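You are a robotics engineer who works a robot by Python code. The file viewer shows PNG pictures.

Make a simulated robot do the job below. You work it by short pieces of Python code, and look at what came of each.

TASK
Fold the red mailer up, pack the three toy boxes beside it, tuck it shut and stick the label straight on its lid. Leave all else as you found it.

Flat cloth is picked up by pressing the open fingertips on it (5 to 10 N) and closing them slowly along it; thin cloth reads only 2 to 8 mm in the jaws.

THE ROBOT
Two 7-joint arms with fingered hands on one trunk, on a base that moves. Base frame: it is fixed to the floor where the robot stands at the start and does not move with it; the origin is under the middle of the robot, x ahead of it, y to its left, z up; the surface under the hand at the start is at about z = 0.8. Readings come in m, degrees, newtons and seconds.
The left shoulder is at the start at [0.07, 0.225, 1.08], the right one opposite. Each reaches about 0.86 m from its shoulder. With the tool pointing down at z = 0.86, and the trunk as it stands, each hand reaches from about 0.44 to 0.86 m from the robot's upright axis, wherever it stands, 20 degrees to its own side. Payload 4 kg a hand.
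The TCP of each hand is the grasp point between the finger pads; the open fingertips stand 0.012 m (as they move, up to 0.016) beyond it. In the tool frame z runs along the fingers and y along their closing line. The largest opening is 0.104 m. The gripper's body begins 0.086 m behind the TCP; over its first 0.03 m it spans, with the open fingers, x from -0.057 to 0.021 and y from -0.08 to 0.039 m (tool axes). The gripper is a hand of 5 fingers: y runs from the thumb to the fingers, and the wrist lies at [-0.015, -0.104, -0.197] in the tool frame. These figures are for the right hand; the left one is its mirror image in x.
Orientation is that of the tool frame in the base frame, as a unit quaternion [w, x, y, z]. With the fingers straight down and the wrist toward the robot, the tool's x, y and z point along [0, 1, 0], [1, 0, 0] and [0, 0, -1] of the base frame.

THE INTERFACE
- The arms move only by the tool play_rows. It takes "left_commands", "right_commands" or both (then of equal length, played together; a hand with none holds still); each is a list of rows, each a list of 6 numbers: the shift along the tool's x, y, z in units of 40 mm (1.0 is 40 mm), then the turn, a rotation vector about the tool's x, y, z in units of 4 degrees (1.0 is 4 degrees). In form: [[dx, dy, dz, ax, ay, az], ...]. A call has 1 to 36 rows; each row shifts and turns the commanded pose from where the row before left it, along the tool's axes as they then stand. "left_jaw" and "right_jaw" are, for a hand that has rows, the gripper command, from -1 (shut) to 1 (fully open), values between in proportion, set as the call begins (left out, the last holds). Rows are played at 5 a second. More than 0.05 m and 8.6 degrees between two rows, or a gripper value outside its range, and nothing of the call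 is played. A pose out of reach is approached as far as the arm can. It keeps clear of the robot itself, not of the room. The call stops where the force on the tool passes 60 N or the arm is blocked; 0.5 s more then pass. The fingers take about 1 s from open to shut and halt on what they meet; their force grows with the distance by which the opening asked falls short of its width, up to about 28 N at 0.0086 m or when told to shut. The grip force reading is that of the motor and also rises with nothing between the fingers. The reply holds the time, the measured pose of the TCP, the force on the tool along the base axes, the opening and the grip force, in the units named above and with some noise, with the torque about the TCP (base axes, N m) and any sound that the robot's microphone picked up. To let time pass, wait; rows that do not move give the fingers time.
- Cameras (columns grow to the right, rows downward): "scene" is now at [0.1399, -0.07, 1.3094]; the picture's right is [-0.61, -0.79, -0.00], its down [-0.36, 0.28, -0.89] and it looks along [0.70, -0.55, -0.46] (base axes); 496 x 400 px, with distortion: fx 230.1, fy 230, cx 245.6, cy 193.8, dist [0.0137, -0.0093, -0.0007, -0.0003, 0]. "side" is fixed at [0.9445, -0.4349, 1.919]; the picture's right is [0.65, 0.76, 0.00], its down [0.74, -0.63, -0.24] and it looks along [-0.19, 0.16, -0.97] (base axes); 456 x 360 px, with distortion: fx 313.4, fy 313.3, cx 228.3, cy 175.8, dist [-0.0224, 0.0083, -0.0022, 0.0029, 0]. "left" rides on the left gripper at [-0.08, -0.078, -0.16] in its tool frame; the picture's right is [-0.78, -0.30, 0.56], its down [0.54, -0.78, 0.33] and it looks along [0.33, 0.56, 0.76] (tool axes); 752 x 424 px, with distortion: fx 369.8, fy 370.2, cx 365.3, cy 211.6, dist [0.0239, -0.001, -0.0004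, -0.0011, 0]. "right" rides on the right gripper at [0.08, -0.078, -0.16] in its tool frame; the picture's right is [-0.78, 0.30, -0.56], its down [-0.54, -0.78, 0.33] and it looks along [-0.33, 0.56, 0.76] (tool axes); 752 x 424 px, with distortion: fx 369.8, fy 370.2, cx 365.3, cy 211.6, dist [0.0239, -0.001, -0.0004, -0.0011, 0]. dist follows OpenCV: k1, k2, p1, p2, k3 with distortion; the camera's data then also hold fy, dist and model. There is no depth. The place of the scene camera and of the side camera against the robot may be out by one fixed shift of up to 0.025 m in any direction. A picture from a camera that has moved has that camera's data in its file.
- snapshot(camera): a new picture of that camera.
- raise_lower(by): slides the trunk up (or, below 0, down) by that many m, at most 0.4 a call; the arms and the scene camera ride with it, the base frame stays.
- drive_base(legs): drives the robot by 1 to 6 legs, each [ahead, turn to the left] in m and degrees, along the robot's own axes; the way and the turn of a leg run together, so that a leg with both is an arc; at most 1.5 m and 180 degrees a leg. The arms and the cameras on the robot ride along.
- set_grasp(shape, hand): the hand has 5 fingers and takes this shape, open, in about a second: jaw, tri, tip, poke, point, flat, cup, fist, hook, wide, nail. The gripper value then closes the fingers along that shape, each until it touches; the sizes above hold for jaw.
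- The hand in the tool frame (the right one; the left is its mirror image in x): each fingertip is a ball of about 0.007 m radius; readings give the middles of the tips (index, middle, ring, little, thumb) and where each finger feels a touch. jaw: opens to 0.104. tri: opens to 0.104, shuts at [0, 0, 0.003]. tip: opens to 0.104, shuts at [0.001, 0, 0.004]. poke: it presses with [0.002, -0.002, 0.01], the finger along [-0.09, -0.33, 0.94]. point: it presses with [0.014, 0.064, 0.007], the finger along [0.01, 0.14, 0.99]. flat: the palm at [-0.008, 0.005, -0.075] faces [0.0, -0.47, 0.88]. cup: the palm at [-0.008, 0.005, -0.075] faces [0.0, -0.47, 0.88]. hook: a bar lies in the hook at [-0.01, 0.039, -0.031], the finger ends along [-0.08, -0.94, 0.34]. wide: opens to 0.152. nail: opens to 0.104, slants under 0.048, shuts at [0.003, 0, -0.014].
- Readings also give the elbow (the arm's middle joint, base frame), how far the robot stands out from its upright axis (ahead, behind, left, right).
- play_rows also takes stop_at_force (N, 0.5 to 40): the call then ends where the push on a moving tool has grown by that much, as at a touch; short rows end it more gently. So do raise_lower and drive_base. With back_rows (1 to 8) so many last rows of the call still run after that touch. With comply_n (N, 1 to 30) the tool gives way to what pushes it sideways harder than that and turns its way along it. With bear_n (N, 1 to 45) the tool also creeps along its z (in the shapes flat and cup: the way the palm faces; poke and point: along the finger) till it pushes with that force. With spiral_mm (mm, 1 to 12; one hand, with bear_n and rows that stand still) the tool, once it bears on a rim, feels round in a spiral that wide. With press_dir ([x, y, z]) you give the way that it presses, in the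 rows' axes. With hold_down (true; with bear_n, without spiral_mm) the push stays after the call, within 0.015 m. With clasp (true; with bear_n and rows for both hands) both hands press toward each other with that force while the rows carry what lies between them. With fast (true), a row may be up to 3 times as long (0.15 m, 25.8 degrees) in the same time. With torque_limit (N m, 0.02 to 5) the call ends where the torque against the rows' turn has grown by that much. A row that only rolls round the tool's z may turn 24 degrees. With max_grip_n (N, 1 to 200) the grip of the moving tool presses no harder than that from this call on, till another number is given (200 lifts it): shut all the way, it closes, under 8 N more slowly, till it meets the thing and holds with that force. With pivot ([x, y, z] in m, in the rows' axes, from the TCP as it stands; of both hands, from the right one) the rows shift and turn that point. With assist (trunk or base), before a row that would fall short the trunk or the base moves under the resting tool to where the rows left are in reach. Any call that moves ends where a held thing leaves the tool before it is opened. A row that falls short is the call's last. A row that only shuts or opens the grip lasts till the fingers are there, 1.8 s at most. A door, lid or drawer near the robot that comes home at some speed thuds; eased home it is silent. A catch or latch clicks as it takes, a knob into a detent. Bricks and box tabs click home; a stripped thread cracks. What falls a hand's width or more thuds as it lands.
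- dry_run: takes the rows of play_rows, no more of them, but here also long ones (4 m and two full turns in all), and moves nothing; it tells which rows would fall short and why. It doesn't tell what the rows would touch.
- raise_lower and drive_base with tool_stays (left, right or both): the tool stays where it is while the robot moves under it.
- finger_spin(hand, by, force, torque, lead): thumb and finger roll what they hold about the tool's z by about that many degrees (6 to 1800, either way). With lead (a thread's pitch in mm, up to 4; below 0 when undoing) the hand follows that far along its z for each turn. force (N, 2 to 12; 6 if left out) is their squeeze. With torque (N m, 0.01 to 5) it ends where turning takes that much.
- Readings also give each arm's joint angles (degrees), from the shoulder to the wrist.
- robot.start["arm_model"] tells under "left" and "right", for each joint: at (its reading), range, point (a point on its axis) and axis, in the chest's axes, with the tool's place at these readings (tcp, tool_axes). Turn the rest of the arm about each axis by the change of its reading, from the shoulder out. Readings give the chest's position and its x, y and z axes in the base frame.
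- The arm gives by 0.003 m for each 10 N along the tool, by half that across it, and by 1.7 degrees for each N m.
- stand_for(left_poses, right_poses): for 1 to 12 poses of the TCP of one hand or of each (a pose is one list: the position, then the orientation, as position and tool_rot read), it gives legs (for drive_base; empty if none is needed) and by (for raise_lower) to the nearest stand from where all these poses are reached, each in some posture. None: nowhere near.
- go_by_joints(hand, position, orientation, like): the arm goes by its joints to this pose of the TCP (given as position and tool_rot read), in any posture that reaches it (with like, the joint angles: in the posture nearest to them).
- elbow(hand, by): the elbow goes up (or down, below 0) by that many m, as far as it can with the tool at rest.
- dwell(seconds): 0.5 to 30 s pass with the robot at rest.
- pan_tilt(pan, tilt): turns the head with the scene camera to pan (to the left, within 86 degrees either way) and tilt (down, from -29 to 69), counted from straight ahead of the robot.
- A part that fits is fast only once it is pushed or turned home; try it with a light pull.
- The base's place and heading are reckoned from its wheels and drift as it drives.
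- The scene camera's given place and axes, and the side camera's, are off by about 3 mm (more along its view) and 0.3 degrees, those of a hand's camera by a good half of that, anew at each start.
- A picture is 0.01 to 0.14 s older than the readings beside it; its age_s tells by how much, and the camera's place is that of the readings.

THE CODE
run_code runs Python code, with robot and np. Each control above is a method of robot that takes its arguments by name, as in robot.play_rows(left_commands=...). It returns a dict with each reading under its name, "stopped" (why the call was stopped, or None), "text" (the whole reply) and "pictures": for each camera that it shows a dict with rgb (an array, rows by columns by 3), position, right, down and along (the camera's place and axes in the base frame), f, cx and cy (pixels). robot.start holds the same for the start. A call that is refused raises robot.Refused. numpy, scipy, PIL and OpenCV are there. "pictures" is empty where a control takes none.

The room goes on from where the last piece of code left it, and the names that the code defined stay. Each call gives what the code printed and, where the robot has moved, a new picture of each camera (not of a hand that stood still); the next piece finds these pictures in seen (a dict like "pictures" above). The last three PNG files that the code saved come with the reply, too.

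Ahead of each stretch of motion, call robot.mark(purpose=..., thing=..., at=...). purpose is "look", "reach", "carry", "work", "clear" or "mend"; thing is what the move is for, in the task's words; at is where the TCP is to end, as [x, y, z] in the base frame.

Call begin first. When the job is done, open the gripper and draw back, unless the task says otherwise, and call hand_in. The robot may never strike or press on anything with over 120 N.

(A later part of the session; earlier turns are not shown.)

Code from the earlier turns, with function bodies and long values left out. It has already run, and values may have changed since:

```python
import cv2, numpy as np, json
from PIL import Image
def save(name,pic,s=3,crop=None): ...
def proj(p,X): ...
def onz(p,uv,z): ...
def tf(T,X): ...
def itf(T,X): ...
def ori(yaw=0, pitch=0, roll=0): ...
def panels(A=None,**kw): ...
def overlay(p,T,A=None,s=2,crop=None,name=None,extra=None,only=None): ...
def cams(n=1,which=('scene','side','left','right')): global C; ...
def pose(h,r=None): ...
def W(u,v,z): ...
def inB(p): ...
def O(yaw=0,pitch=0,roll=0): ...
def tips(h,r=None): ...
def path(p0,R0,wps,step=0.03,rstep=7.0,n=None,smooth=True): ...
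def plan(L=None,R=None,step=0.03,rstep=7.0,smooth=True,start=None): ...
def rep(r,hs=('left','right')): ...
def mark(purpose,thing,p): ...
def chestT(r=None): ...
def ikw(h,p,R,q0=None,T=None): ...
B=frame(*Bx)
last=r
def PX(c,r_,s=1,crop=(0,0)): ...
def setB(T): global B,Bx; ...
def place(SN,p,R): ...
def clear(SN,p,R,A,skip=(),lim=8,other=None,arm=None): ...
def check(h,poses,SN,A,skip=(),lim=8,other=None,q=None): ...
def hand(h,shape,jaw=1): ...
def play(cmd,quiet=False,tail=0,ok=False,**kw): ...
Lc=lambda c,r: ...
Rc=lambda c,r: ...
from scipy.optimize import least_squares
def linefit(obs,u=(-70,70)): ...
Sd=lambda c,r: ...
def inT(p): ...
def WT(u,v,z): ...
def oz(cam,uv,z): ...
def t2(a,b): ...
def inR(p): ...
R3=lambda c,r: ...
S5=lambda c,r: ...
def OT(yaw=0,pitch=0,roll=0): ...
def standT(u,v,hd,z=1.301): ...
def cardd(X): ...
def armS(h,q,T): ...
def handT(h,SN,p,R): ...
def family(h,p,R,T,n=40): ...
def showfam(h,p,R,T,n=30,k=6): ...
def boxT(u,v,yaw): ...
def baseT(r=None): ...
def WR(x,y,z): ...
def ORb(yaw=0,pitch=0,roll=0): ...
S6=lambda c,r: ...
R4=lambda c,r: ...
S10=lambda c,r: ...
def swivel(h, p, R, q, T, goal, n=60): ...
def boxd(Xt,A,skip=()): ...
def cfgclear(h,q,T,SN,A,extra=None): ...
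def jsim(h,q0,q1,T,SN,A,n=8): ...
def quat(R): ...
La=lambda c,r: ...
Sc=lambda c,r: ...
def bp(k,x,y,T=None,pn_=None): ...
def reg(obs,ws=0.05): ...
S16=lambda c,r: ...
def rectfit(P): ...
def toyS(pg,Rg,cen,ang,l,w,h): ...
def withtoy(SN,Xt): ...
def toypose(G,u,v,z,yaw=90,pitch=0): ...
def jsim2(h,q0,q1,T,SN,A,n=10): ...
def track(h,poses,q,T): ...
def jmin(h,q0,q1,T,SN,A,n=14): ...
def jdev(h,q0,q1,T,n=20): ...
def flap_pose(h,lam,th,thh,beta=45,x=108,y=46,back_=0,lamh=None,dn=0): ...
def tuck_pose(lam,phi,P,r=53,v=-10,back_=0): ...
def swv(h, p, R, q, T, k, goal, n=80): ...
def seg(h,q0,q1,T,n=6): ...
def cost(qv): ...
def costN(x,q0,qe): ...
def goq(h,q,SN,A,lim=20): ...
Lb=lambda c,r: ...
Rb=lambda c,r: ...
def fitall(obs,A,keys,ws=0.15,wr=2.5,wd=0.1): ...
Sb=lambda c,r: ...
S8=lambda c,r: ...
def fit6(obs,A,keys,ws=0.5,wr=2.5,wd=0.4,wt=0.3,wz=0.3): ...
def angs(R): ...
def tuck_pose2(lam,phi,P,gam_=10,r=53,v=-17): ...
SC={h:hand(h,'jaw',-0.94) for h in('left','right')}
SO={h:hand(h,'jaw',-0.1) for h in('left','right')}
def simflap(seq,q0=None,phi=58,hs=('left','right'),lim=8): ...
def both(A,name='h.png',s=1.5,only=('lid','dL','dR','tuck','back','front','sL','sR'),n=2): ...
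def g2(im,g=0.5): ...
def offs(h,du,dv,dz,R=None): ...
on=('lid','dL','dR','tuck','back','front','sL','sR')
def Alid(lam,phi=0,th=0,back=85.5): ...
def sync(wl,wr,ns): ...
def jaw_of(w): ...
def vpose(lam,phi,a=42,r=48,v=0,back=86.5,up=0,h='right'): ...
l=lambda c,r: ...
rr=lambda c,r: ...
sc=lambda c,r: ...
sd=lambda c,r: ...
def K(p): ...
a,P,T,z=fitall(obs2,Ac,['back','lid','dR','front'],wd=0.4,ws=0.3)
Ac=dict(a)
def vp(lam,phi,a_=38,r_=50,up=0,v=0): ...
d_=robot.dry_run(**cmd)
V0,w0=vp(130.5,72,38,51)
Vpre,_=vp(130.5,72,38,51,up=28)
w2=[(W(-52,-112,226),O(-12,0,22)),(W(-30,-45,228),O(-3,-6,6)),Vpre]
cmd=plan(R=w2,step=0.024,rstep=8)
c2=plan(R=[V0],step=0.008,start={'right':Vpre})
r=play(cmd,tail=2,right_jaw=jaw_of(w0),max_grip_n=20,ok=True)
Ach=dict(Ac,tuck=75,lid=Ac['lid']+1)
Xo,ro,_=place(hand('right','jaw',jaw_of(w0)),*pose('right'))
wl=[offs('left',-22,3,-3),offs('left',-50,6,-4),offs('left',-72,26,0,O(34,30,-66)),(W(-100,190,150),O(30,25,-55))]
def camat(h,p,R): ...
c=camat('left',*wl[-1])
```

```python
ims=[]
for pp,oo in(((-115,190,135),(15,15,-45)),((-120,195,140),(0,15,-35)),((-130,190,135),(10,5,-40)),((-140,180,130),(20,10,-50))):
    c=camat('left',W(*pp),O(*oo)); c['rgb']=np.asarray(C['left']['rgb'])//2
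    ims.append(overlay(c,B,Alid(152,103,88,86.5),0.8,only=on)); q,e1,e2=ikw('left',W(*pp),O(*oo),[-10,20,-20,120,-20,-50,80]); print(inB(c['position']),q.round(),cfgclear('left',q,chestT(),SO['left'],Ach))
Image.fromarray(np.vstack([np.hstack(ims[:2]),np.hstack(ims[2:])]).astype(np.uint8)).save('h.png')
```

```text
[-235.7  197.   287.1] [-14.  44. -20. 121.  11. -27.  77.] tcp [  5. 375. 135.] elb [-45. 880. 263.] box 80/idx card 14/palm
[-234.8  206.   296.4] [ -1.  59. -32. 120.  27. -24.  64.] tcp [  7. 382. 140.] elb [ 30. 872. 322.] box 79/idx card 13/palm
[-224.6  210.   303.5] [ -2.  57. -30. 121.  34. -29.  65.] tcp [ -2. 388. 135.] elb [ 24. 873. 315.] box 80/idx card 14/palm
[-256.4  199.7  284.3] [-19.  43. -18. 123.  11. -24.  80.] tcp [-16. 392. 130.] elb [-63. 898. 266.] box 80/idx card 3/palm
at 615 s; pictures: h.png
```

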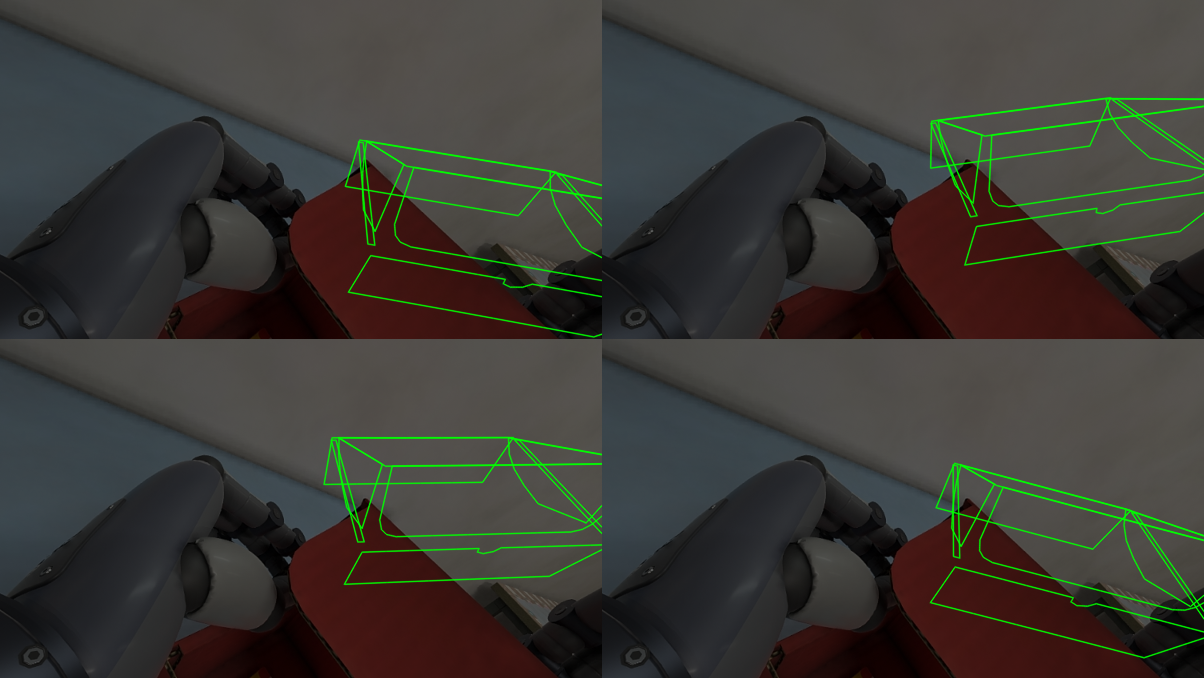

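```python
ims=[]
print('now',cfgclear('left',last['left_joint angles'],chestT(),SO['left'],Ach))
for pp,oo in(((-125,135,130),(35,15,-50)),((-135,130,135),(35,8,-42)),((-125,140,130),(40,12,-55)),((-120,130,128),(30,25,-60))):
    c=camat('left',W(*pp),O(*oo)); c['rgb']=np.asarray(C['left']['rgb'])//2
    ims.append(overlay(c,B,Alid(152,103,88,86.5),0.8,only=on)); q,e1,e2=ikw('left',W(*pp),O(*oo),[-10,30,-45,120,-40,-60,120]); print(inB(c['position']),q.round(),cfgclear('left',q,chestT(),SO['left'],Ach))
Image.fromarray(np.vstack([np.hstack(ims[:2]),np.hstack(ims[2:])]).astype(np.uint8)).save('h.png')
```

```text
now tcp [ -7. 255. 133.] elb [-82. 730. 193.] box 3/thumb card 73/upper
[-248.4  111.   278.2] [-16.  30. -33. 125. -36. -46. 113.] tcp [-48. 357. 130.] elb [-113.  854.  218.] box 53/mid card 56/lit
[-237.1  105.7  298.5] [ -9.  36. -37. 130. -20. -57. 103.] tcp [-57. 363. 135.] elb [-69. 844. 229.] box 50/idx card 66/lit
[-251.5  123.4  276.5] [-19.  27. -29. 124. -37. -41. 117.] tcp [-44. 359. 130.] elb [-135.  859.  215.] box 55/mid card 48/lit
[-266.7  111.2  254.1] [-23.  19. -26. 118. -57. -29. 129.] tcp [-50. 350. 128.] elb [-187.  854.  206.] box 48/mid card 55/lit
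at 615 s; pictures: h.png
```

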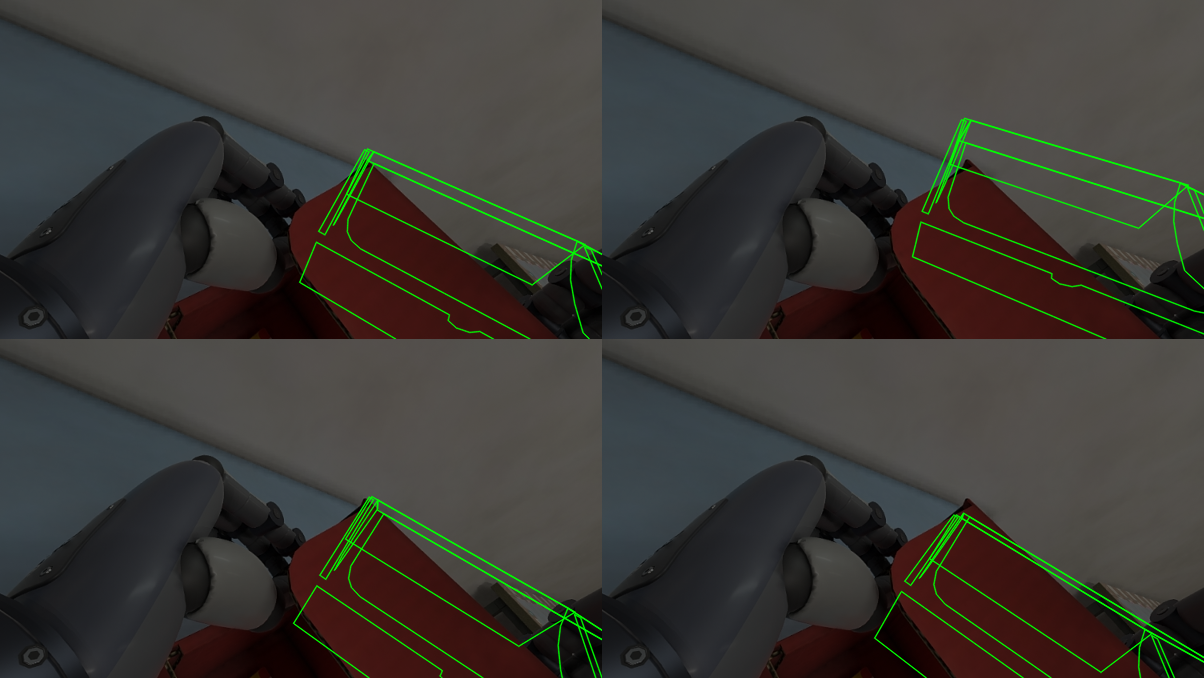

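```python
RS=[]
for lam,phi in((135,103),(145,103),(153,103),(160,100)):
    (p,R),w=vp(lam,phi,38,48); RS.append(place(hand('right','jaw',jaw_of(w)),p,R)[:2])
Xr=np.vstack([x for x,_ in RS]); rr_=np.concatenate([x for _,x in RS])
ims=[]; SNl=hand('left','jaw',-0.45)
for pp,oo in(((-170,160,150),(35,8,-42)),((-190,160,160),(35,5,-38)),((-160,175,175),(30,5,-35)),((-150,170,190),(30,0,-30))):
    c=camat('left',W(*pp),O(*oo)); c['rgb']=np.asarray(C['left']['rgb'])//2
    ims.append(overlay(c,B,Alid(152,103,88,86.5),0.8,only=on)); q,e1,e2=ikw('left',W(*pp),O(*oo),[-10,30,-45,120,-40,-60,120]); print(q.round(),cfgclear('left',q,chestT(),SNl,Ach),clear(SNl,W(*pp),O(*oo),Ach,lim=200,other=(Xr,rr_)).split()[-1])
Image.fromarray(np.vstack([np.hstack(ims[:2]),np.hstack(ims[2:])]).astype(np.uint8)).save('h.png')
```

```text
[-16.  45. -33. 137. -20. -55. 108.] tcp [-48. 408. 150.] elb [-51. 889. 266.] box 90/idx card 41/lit other/thumb:43
[-15.  49. -34. 142. -15. -61. 105.] tcp [-58. 426. 160.] elb [-33. 893. 280.] box 103/idx card 48/lit other/thumb:42
[ -4.  53. -34. 140.  -1. -61.  99.] tcp [-30. 407. 175.] elb [  7. 871. 297.] box 91/idx card 42/lit other/thumb:58
[  7.  52. -36. 140.  13. -71.  92.] tcp [-30. 396. 190.] elb [ 29. 836. 295.] box 82/idx card 27/upper other/thumb:54
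at 615 s; pictures: h.png
```

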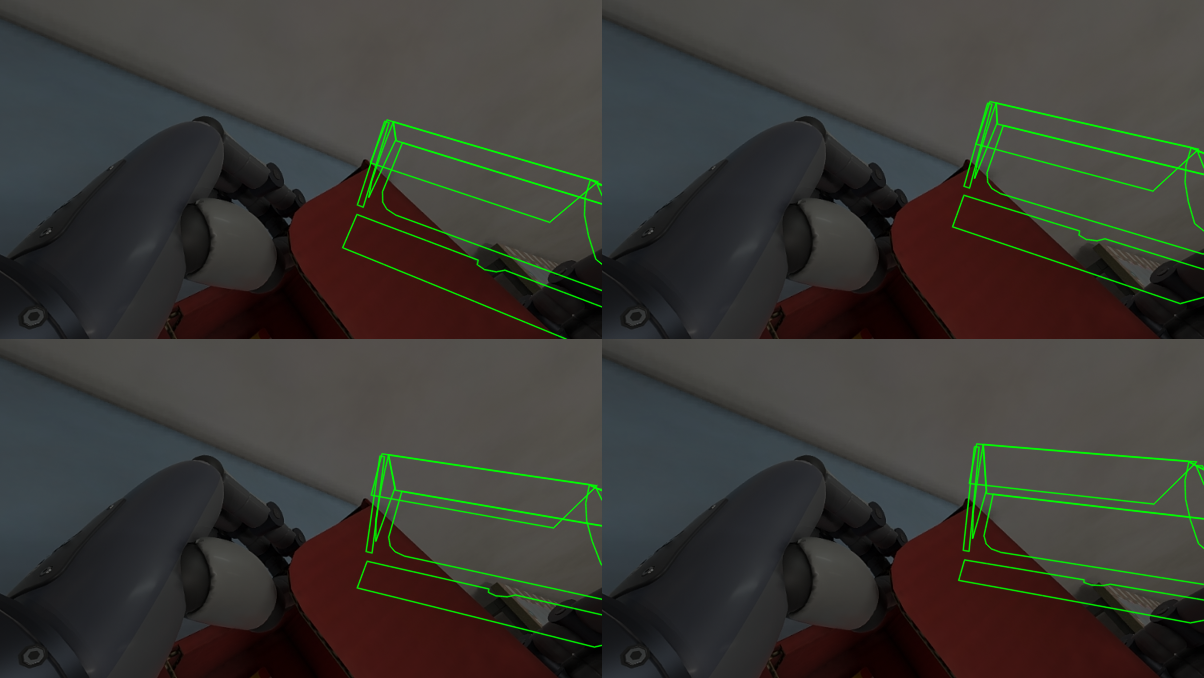

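```python
wl=[offs('left',-22,3,-3),offs('left',-50,6,-4),(W(-110,138,134),O(37,24,-60)),(W(-170,160,158),O(35,10,-44))]
q=np.array(last['left_joint angles']); Tch=chestT()
for p,R in path(*pose('left'),wl,0.03):
    q=ikw('left',p,R,q,Tch)[0]; print(q.round(),cfgclear('left',q,Tch,SNl,Ach))
cmd=plan(L=wl,step=0.022,rstep=7); cmd['left_commands']=[[0]*6]*2+cmd['left_commands']
mark('clear','dust flap of the mailer lid',wl[-1][0])
r=play(cmd,left_jaw=-0.45,tail=2,ok=True); rep(r,('right',)); print(cfgclear('left',r['left_joint angles'],chestT(),SNl,Ach))
both(Ac)
```

```text
[ -7.  12. -37. 101. -77. -48. 159.] tcp [-18. 279. 128.] elb [-165.  762.  178.] box 7/thumb card 103/palm
[-14.  10. -32. 105. -81. -43. 158.] tcp [-28. 303. 127.] elb [-198.  785.  181.] box 19/thumb card 86/palm
[-20.   7. -25. 111. -75. -33. 144.] tcp [-33. 322. 129.] elb [-231.  804.  189.] box 30/idx card 72/palm
[-25.   6. -20. 116. -61. -27. 125.] tcp [-37. 339. 133.] elb [-250.  818.  196.] box 44/thumb card 62/lit
[-26.  11. -20. 122. -47. -30. 111.] tcp [-40. 356. 137.] elb [-230.  842.  203.] box 54/idx card 52/lit
[-26.  18. -21. 127. -35. -36. 103.] tcp [-43. 374. 142.] elb [-199.  864.  211.] box 64/idx card 46/lit
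[-26.  25. -21. 133. -26. -42.  97.] tcp [-46. 391. 150.] elb [-166.  882.  223.] box 76/idx card 44/lit
[-26.  31. -21. 137. -18. -49.  92.] tcp [-48. 408. 158.] elb [-132.  896.  237.] box 90/idx card 44/lit
t 618.5 stopped: None base [0.1754, 0.0042, -41.8] chest z 1.3054
  > left_mean force: [0.11, 0.73, 0.3]
  > right_mean force: [1.05, -0.93, 2.18]
  > right_touch: [[0.0059, 0.0339, 0.0091], [-0.0104, 0.0366, 0.0111], -, -, [-0.0002, -0.0359, 0.0097]]
  > left joints allow a turn about the tool's z of: [90.0, -90.0]
  > stops so far: 1, the hardest at 64 N
  left tcp [-168.4  160.2  159.1] F [-0.   0.3  0. ] w 0.0279 g 0.0 idx [-148.4  169.   163.9] thumb [-183.8  143.7  154.3] q [  1  56 -55 137 -28 -62 129] elb [-532.  444.  308.]
t 618.5 stopped: None base [0.1754, 0.0042, -41.8] chest z 1.3054
  > left_mean force: [0.11, 0.73, 0.3]
  > right_mean force: [1.05, -0.93, 2.18]
  > right_touch: [[0.0059, 0.0339, 0.0091], [-0.0104, 0.0366, 0.0111], -, -, [-0.0002, -0.0359, 0.0097]]
  > left joints allow a turn about the tool's z of: [90.0, -90.0]
  > stops so far: 1, the hardest at 64 N
  right tcp [-25.9  -2.6 180.6] F [ 1.2 -0.2  2.5] w 0.0652 g 0.5 idx [ 10.9   3.1 171.2] thumb [-66.   -2.3 182.3] q [  51   19  -65  104   27 -101   74] elb [-162. -312.  314.]
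tcp [-48. 407. 160.] elb [ 20. 864. 307.] box 89/idx card 42/upper
at 618 s; pictures: scene, right, left, side, h.png
```

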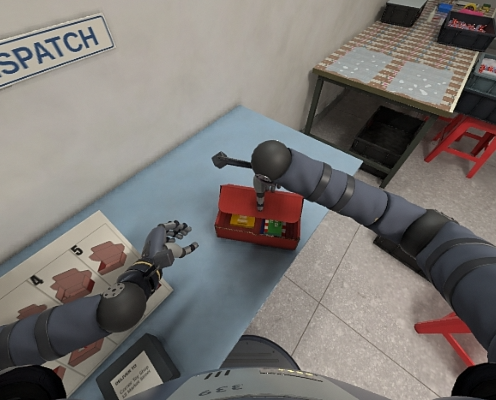

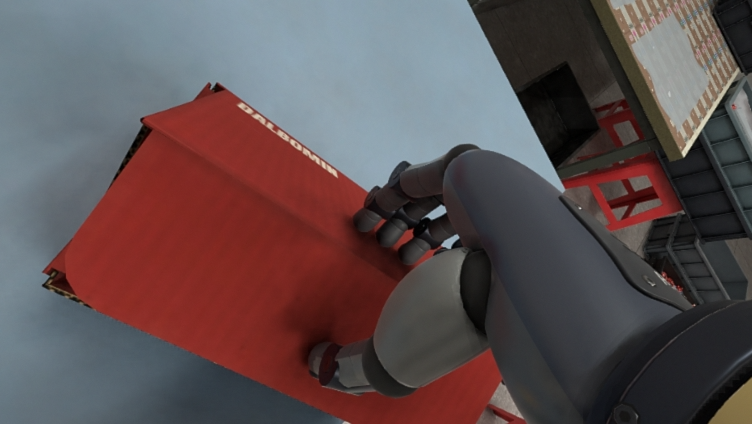

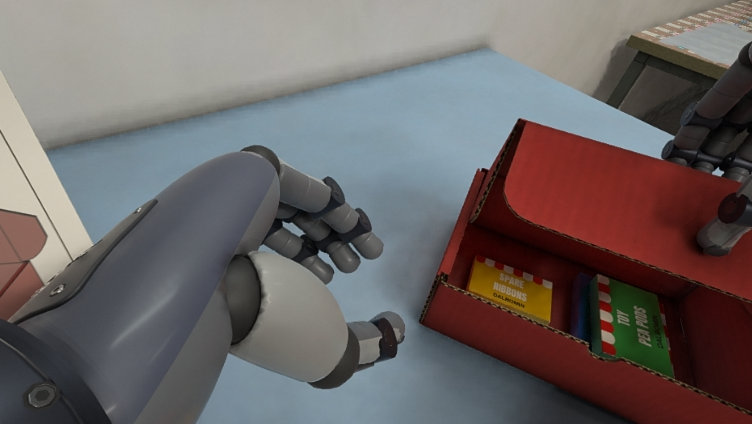

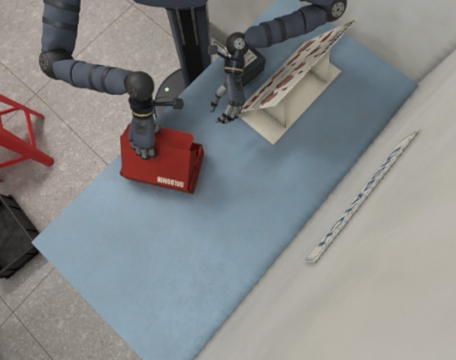

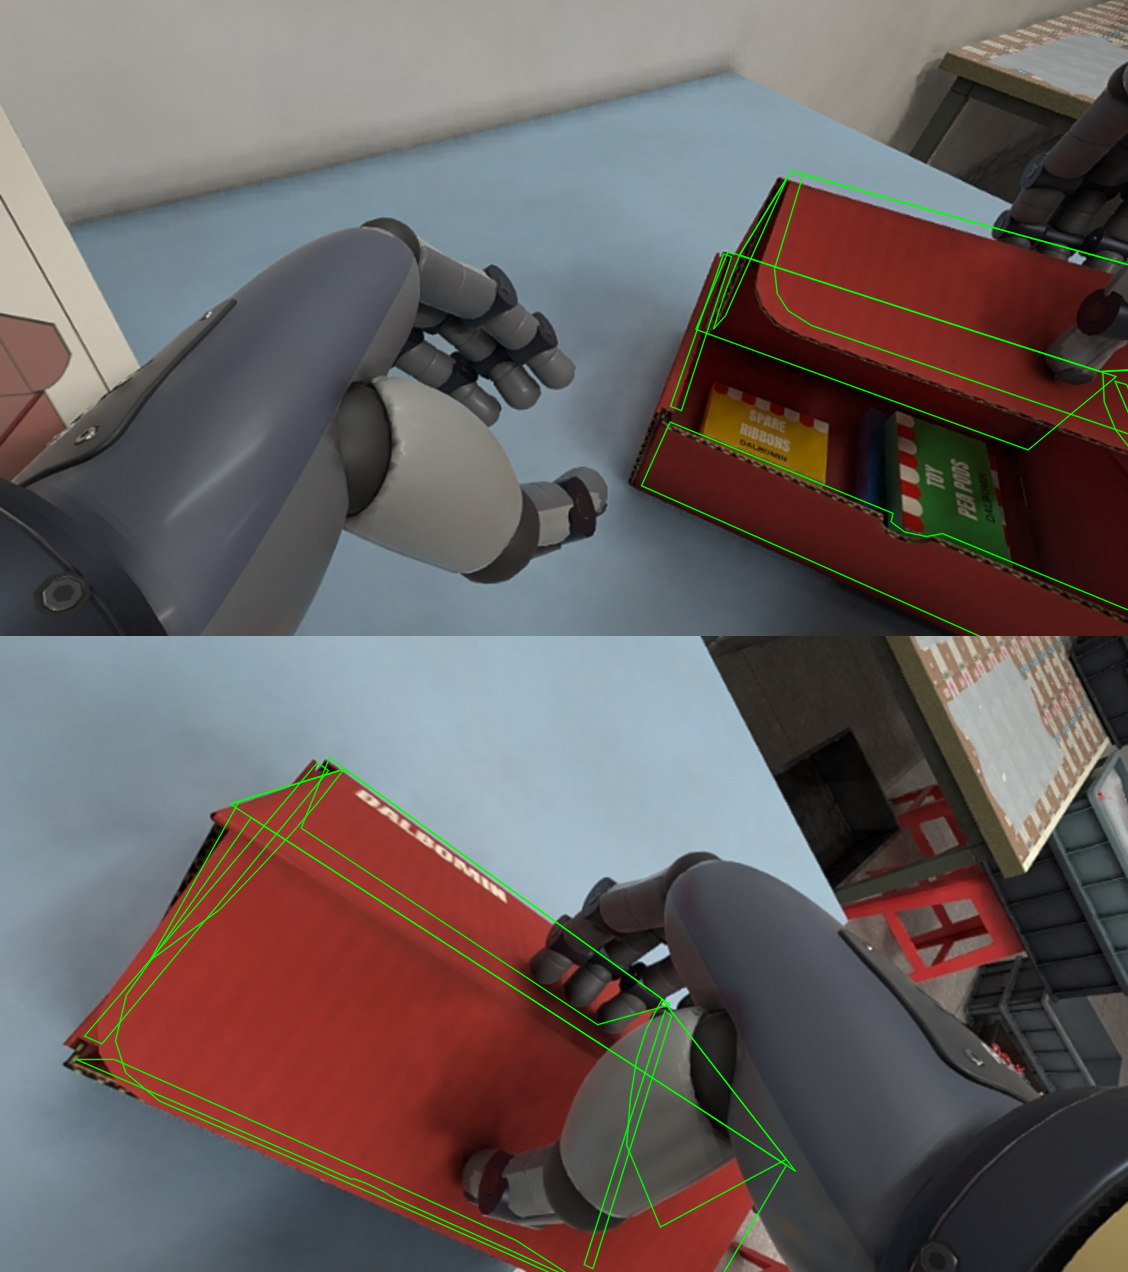

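```python
print(r['right_fingertips'],r['right_touch'])
cams(4)
a_=cv2.resize(g2(C['left']['rgb'],0.7)[100:424,400:752],None,fx=3,fy=3,interpolation=cv2.INTER_CUBIC); b_=cv2.resize(g2(C['right']['rgb'],0.7)[70:330,20:372],None,fx=3,fy=3,interpolation=cv2.INTER_CUBIC)
Image.fromarray(a_).save('h.png'); Image.fromarray(b_).save('d.png'); save('s.png',g2(C['scene']['rgb'],0.7),9,(195,170,325,260))
```

```text
[[0.0058, 0.0377, 0.0042], [-0.0111, 0.0376, 0.0039], [-0.0267, 0.033, 0.0006], [-0.0428, 0.0351, -0.0119], [0.0002, -0.04, 0.0038]] [[0.0059, 0.0339, 0.0091], [-0.0104, 0.0366, 0.0111], None, None, [-0.0002, -0.0359, 0.0097]]
at 618 s; pictures: h.png, d.png, s.png
```

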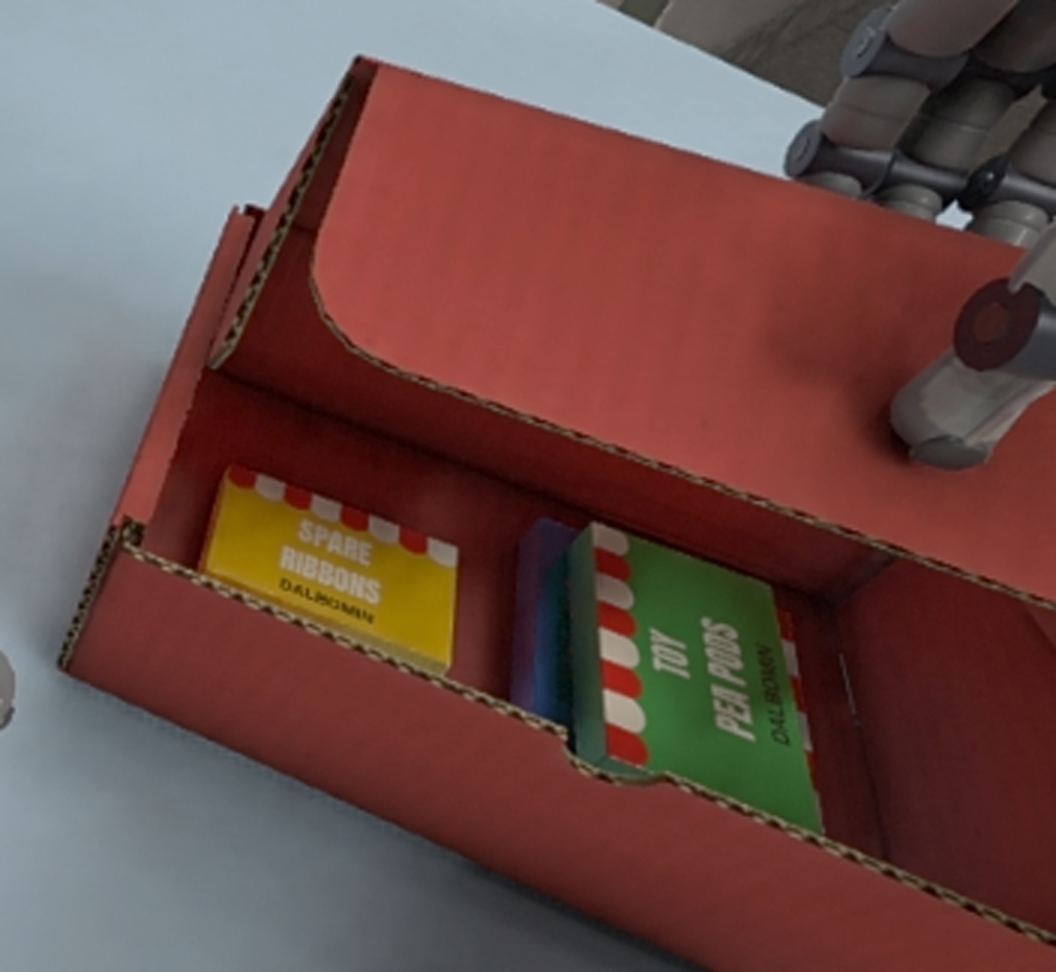

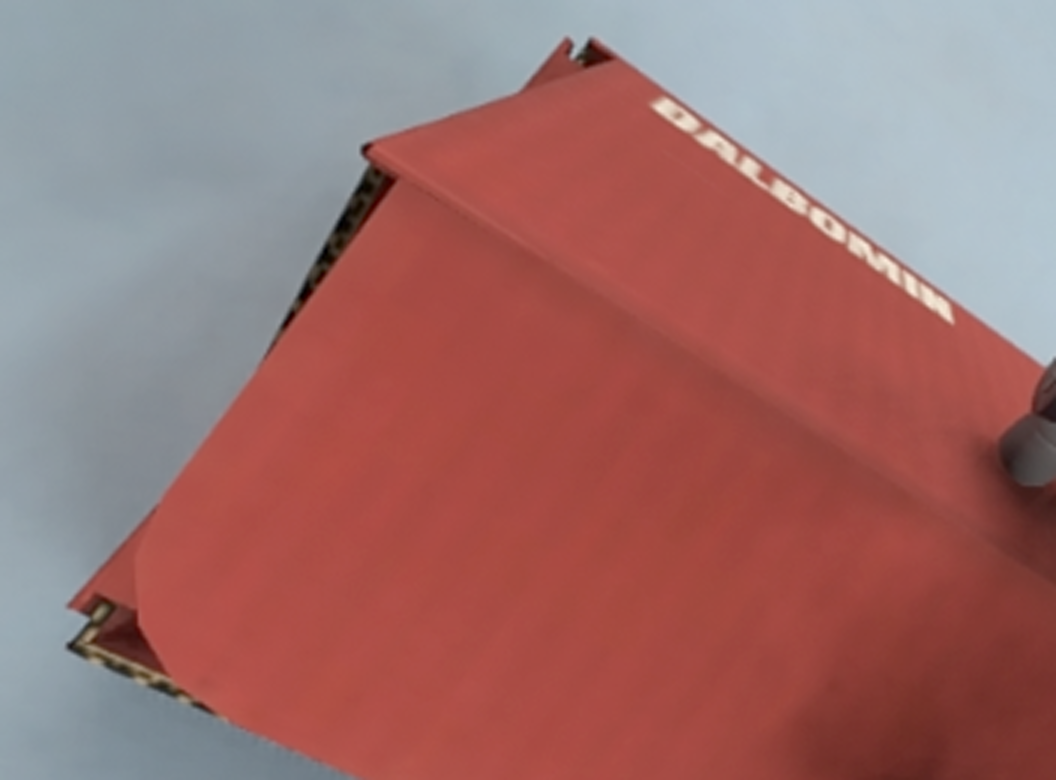

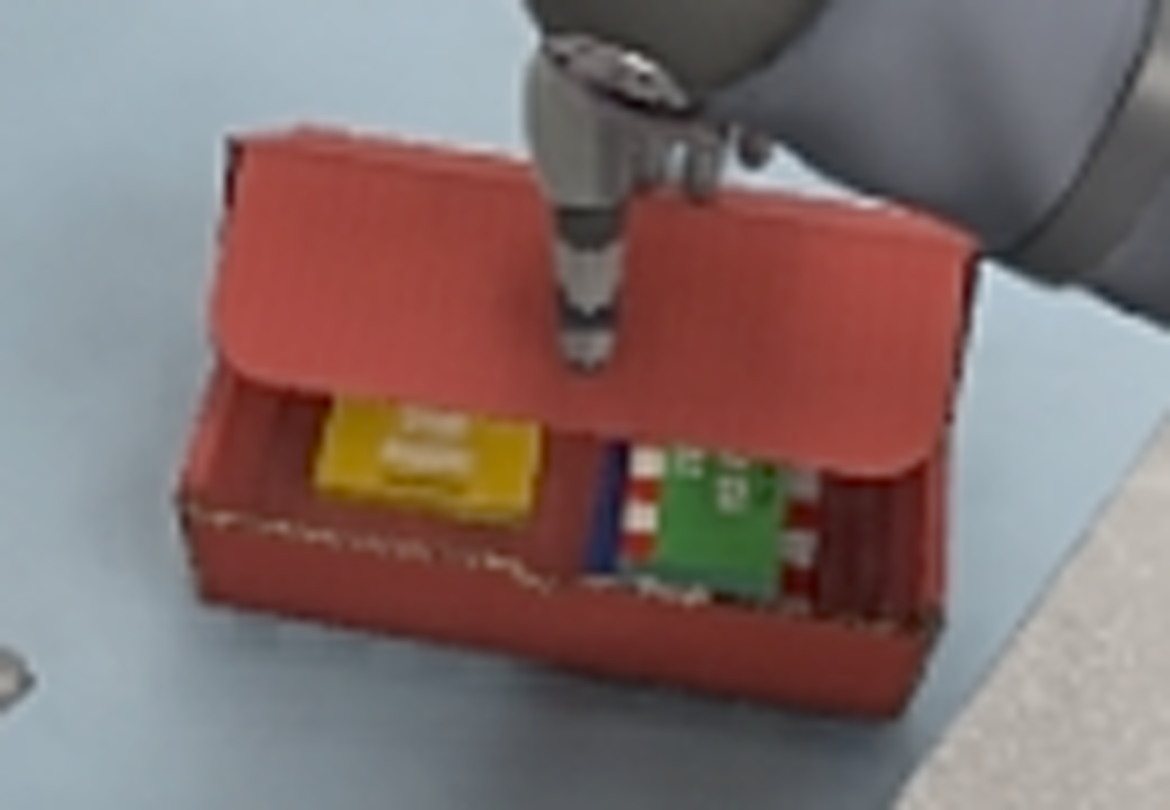

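```python
l=lambda c,r:PX(c,r,3,(400,100)); rr=lambda c,r:PX(c,r,3,(20,70)); sc=lambda c,r:PX(c,r,9,(195,170))
obs=[('left','lid',155.5,114.5,l(358,58)),('left','front',-77.5,123,l(126,543)),('left','front',0,123,l(70,672)),('left','dL',126,68,l(215,366)),('left','front',-77.5,11,l(566,732)),('left','front',-77.5,-11,l(664,780)),('left','back',78.5,123,l(249,207)),
('right','lid',155.5,114.5,rr(365,150)),('right','front',-77.5,123,rr(80,646)),('right','back',78.5,123,rr(593,41)),
('scene','lid',155.5,114.5,sc(228,140)),('scene','lid',155.5,-114.5,sc(980,248)),('scene','front',0,-123,sc(897,715)),('scene','front',0,123,sc(203,600)),('scene','front',-77.5,-123,sc(936,628)),('scene','front',-77.5,123,sc(184,508))]
a,P,T,z=fitall(obs,Ac,['back','lid','dL','front'],wd=0.4,ws=0.3)
def fit_tuck(P,T,a,pts):
    def f(x):
        aa=dict(a,tuck=x[0]); Tt=T@panels(aa)['tuck'][0]; out=[]
        for c,uv in pts:
            e=proj(P[c],tf(Tt,np.array([[73,v,0] for v in np.linspace(-88,88,400)])/1000)); i=np.argmin(np.linalg.norm(e-uv,axis=1)); i=min(i,398); t=e[i+1]-e[i]; t/=np.linalg.norm(t); out.append(t[0]*(uv-e[i])[1]-t[1]*(uv-e[i])[0])
        return out
    s=least_squares(f,[a['tuck']]); print('tuck',s.x.round(1),np.round(s.fun,1)); return float(s.x[0])
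a['tuck']=fit_tuck(P,T,a,[('left',l(450,392)),('left',l(700,482)),('left',l(1000,586)),('scene',sc(400,397)),('scene',sc(800,463))])
tch=np.array([x for x in last['right_touch'] if x is not None]); p,R=pose('right'); X=p+tch@R.T
print('touch in lid',(itf(T@panels(a)['lid'][0],X[:2])*1000).round(1),'in tuck',(itf(T@panels(a)['tuck'][0],X[2])*1000).round(1))
for zz in(50,58,66): print(zz,[(itf(T,onz(P[c],uv,0.801+zz/1000))*1000).round()[:2] for c,uv in(('left',l(608,758)),('scene',sc(622,562)),('left',l(592,523)))])
overlay(P['left'],T,a,3,(400,100,752,424),'h.png',only=on)
```

```text
{'back': 87.1, 'lid': 44.8, 'dL': 85.1, 'front': 85.2} shift [-1.2  2.7 -0.5] dz -0.2 L [-0.27 -0.11  0.04] R [ 0.19 -0.55 -0.19] scene [-0.7  0.2 -1.7] side [0. 0.]
[ 0.7  0.9 -1.   1.2 -0.3 -0.   0.8 -8.6  0.1  0.5  0.3 -1.6 -0.5  0.2
 -0.2  0.5 -0.3 -0.6  0.3 -0.1 -0.   0.1  0.2 -0.1 -0.6 -0.1  1.1  0.1
 -0.6  0.2  0.2  0.2]
tuck [70.5] [-0.2 -0.4  0.5  1.   0.5]
touch in lid [[115.6   0.6  -2.5]
 [112.2 -15.7  -2.9]] in tuck [44.8 -6.   2.1]
50 [array([-65., -13.]), array([-64., -22.]), array([ 20., -11.])]
58 [array([-72.,  -9.]), array([-68., -22.]), array([11., -7.])]
66 [array([-78.,  -5.]), array([-72., -22.]), array([ 2., -3.])]
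at 618 s; pictures: h.png
```

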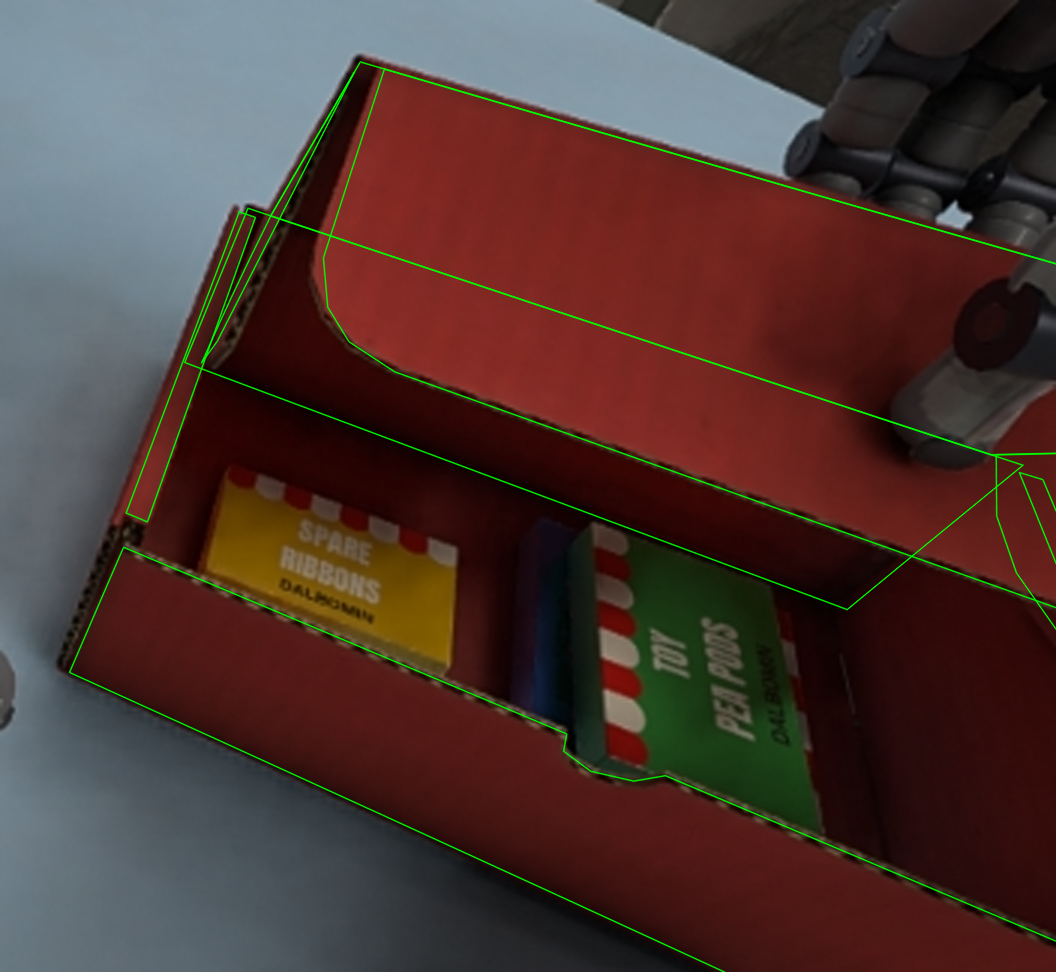

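```python
setB(T); Ac=dict(a)
def vp(lam,phi,a_,r_,up=0,v=-5.5,back=87.1):
    (p,R),w,P_=vpose(lam,phi,a_,r_,v=v,up=up,back=back); return (p,B[:3,:3]@ori(0,P_,0)),w,P_
print('now',inB(pose('right')[0]),inB(tips('right')[4]),inB(tips('right')[1]))
for s in((132,75,41.5,45),(132.5,85,44,44),(133,95,48,43),(134,108,47,42)):
    (p,R),w,P_=vp(*s); print(s,inB(p),round(w,1),round(P_,1),'thumb',inB(p+R@np.array([0,-(w+14.3)/2,3])/1000))
Va,_,_=vp(132.5,85,45,44); Vb,wb,_=vp(133,95,49,43)
mark('work','tuck flap of the mailer',Vb[0])
r=play(plan(R=[Va,Vb],step=0.005,rstep=4),tail=2,right_jaw=jaw_of(wb),ok=True); print(wb,r['right_fingertips'])
both(Alid(133,92,87,87.1))
```

```text
now [-24.6  -5.5 180.6] [-64.8  -5.6 182.3] [ 12.2 -16.4 171.6]
(132, 75, 41.5, 45) [-25.5  -5.5 178.9] 64.7 -9.0 thumb [-65.   -5.5 182.1]
(132.5, 85, 44, 44) [-23.9  -5.5 173.7] 62.1 -5.0 thumb [-62.2  -5.5 174. ]
(133, 95, 48, 43) [-21.   -5.5 168.3] 59.8 -2.4 thumb [-58.2  -5.5 166.9]
(134, 108, 47, 42) [-19.5  -5.5 163.7] 51.9 4.5 thumb [-52.3  -5.5 158.2]
t 619.9 stopped: None base [0.1754, 0.0042, -41.8] chest z 1.3043
  > left_mean force: [0.1, 0.13, 0.2]
  > right_mean force: [-0.34, 0.63, 4.55]
  > right_touch: [[0.0066, 0.0289, 0.0072], [-0.0118, 0.0319, 0.0107], [-0.029, 0.0261, 0.0056], -, [-0.0005, -0.0325, 0.0066]]
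  > right joints allow a turn about the tool's z of: [100.0, -230.0]
  > stops so far: 1, the hardest at 64 N
  right tcp [-20.9  -4.3 168.8] F [-1.5  0.7  3.4] w 0.0534 g 1.0 idx [ 12.2   2.2 162.9] thumb [-56.9  -4.  167.9] q [ 50  20 -68 106  20 -98  77] elb [-164. -320.  303.]
60.51890277666398 [[0.0063, 0.0333, 0.0043], [-0.0113, 0.0334, 0.0036], [-0.0281, 0.0295, 0.0003], [-0.0421, 0.0298, -0.0122], [0.0005, -0.036, 0.0026]]
at 620 s; pictures: scene, right, side, h.png
```

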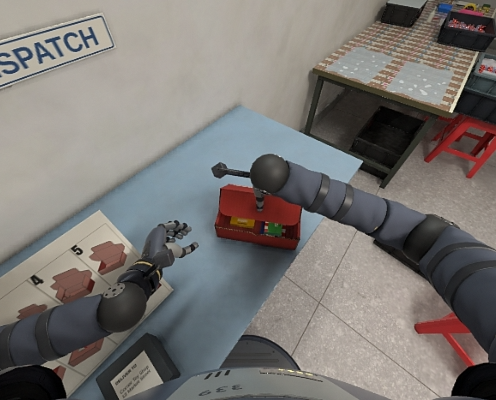

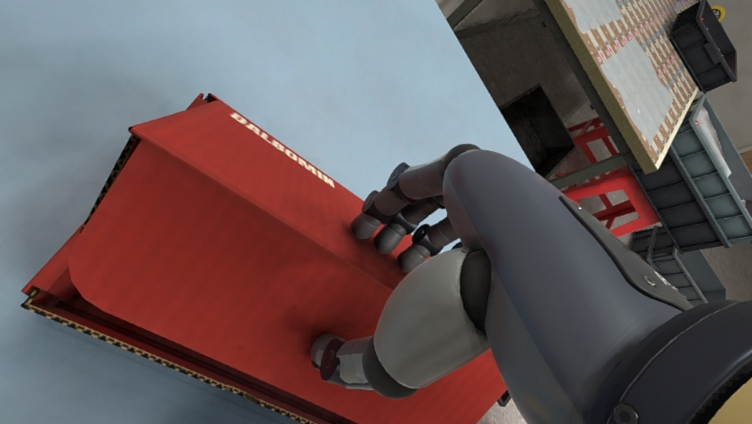

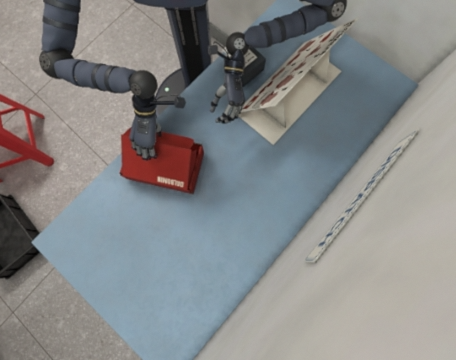

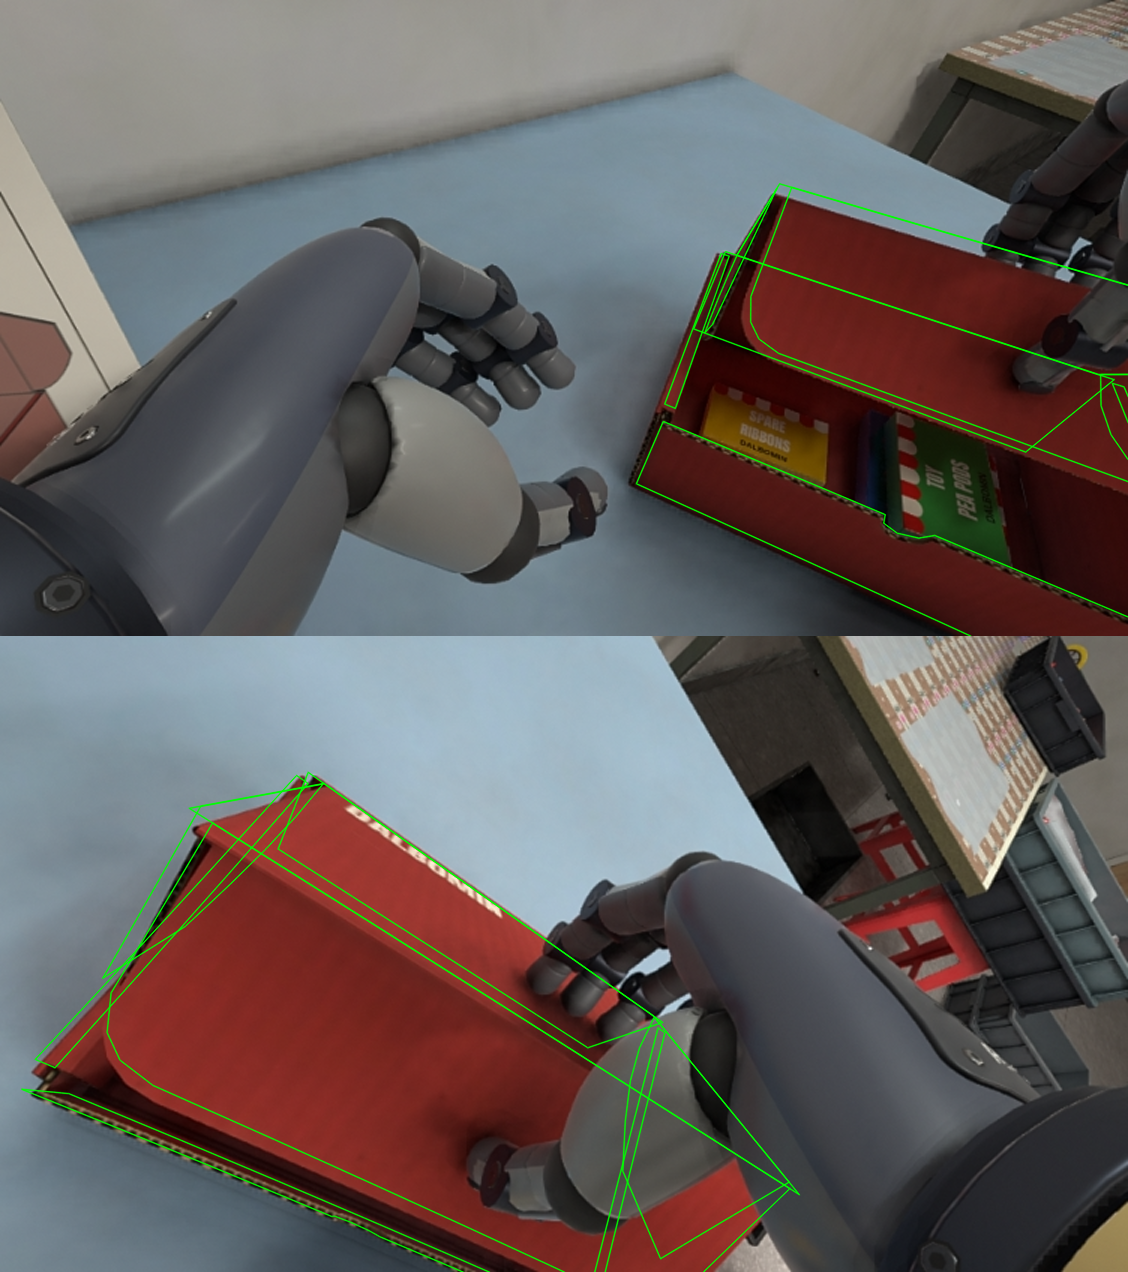

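```python
def look2():
    cams(3,('left','right','scene'))
    a_=cv2.resize(g2(C['left']['rgb'],0.7)[100:424,400:752],None,fx=3,fy=3,interpolation=cv2.INTER_CUBIC); b_=cv2.resize(g2(C['right']['rgb'],0.7)[50:424,0:400],None,fx=2.5,fy=2.5,interpolation=cv2.INTER_CUBIC)
    Image.fromarray(a_).save('h.png'); Image.fromarray(b_).save('d.png')
look2(); zfit=z.copy()
```

```text
at 620 s; pictures: h.png, d.png
```

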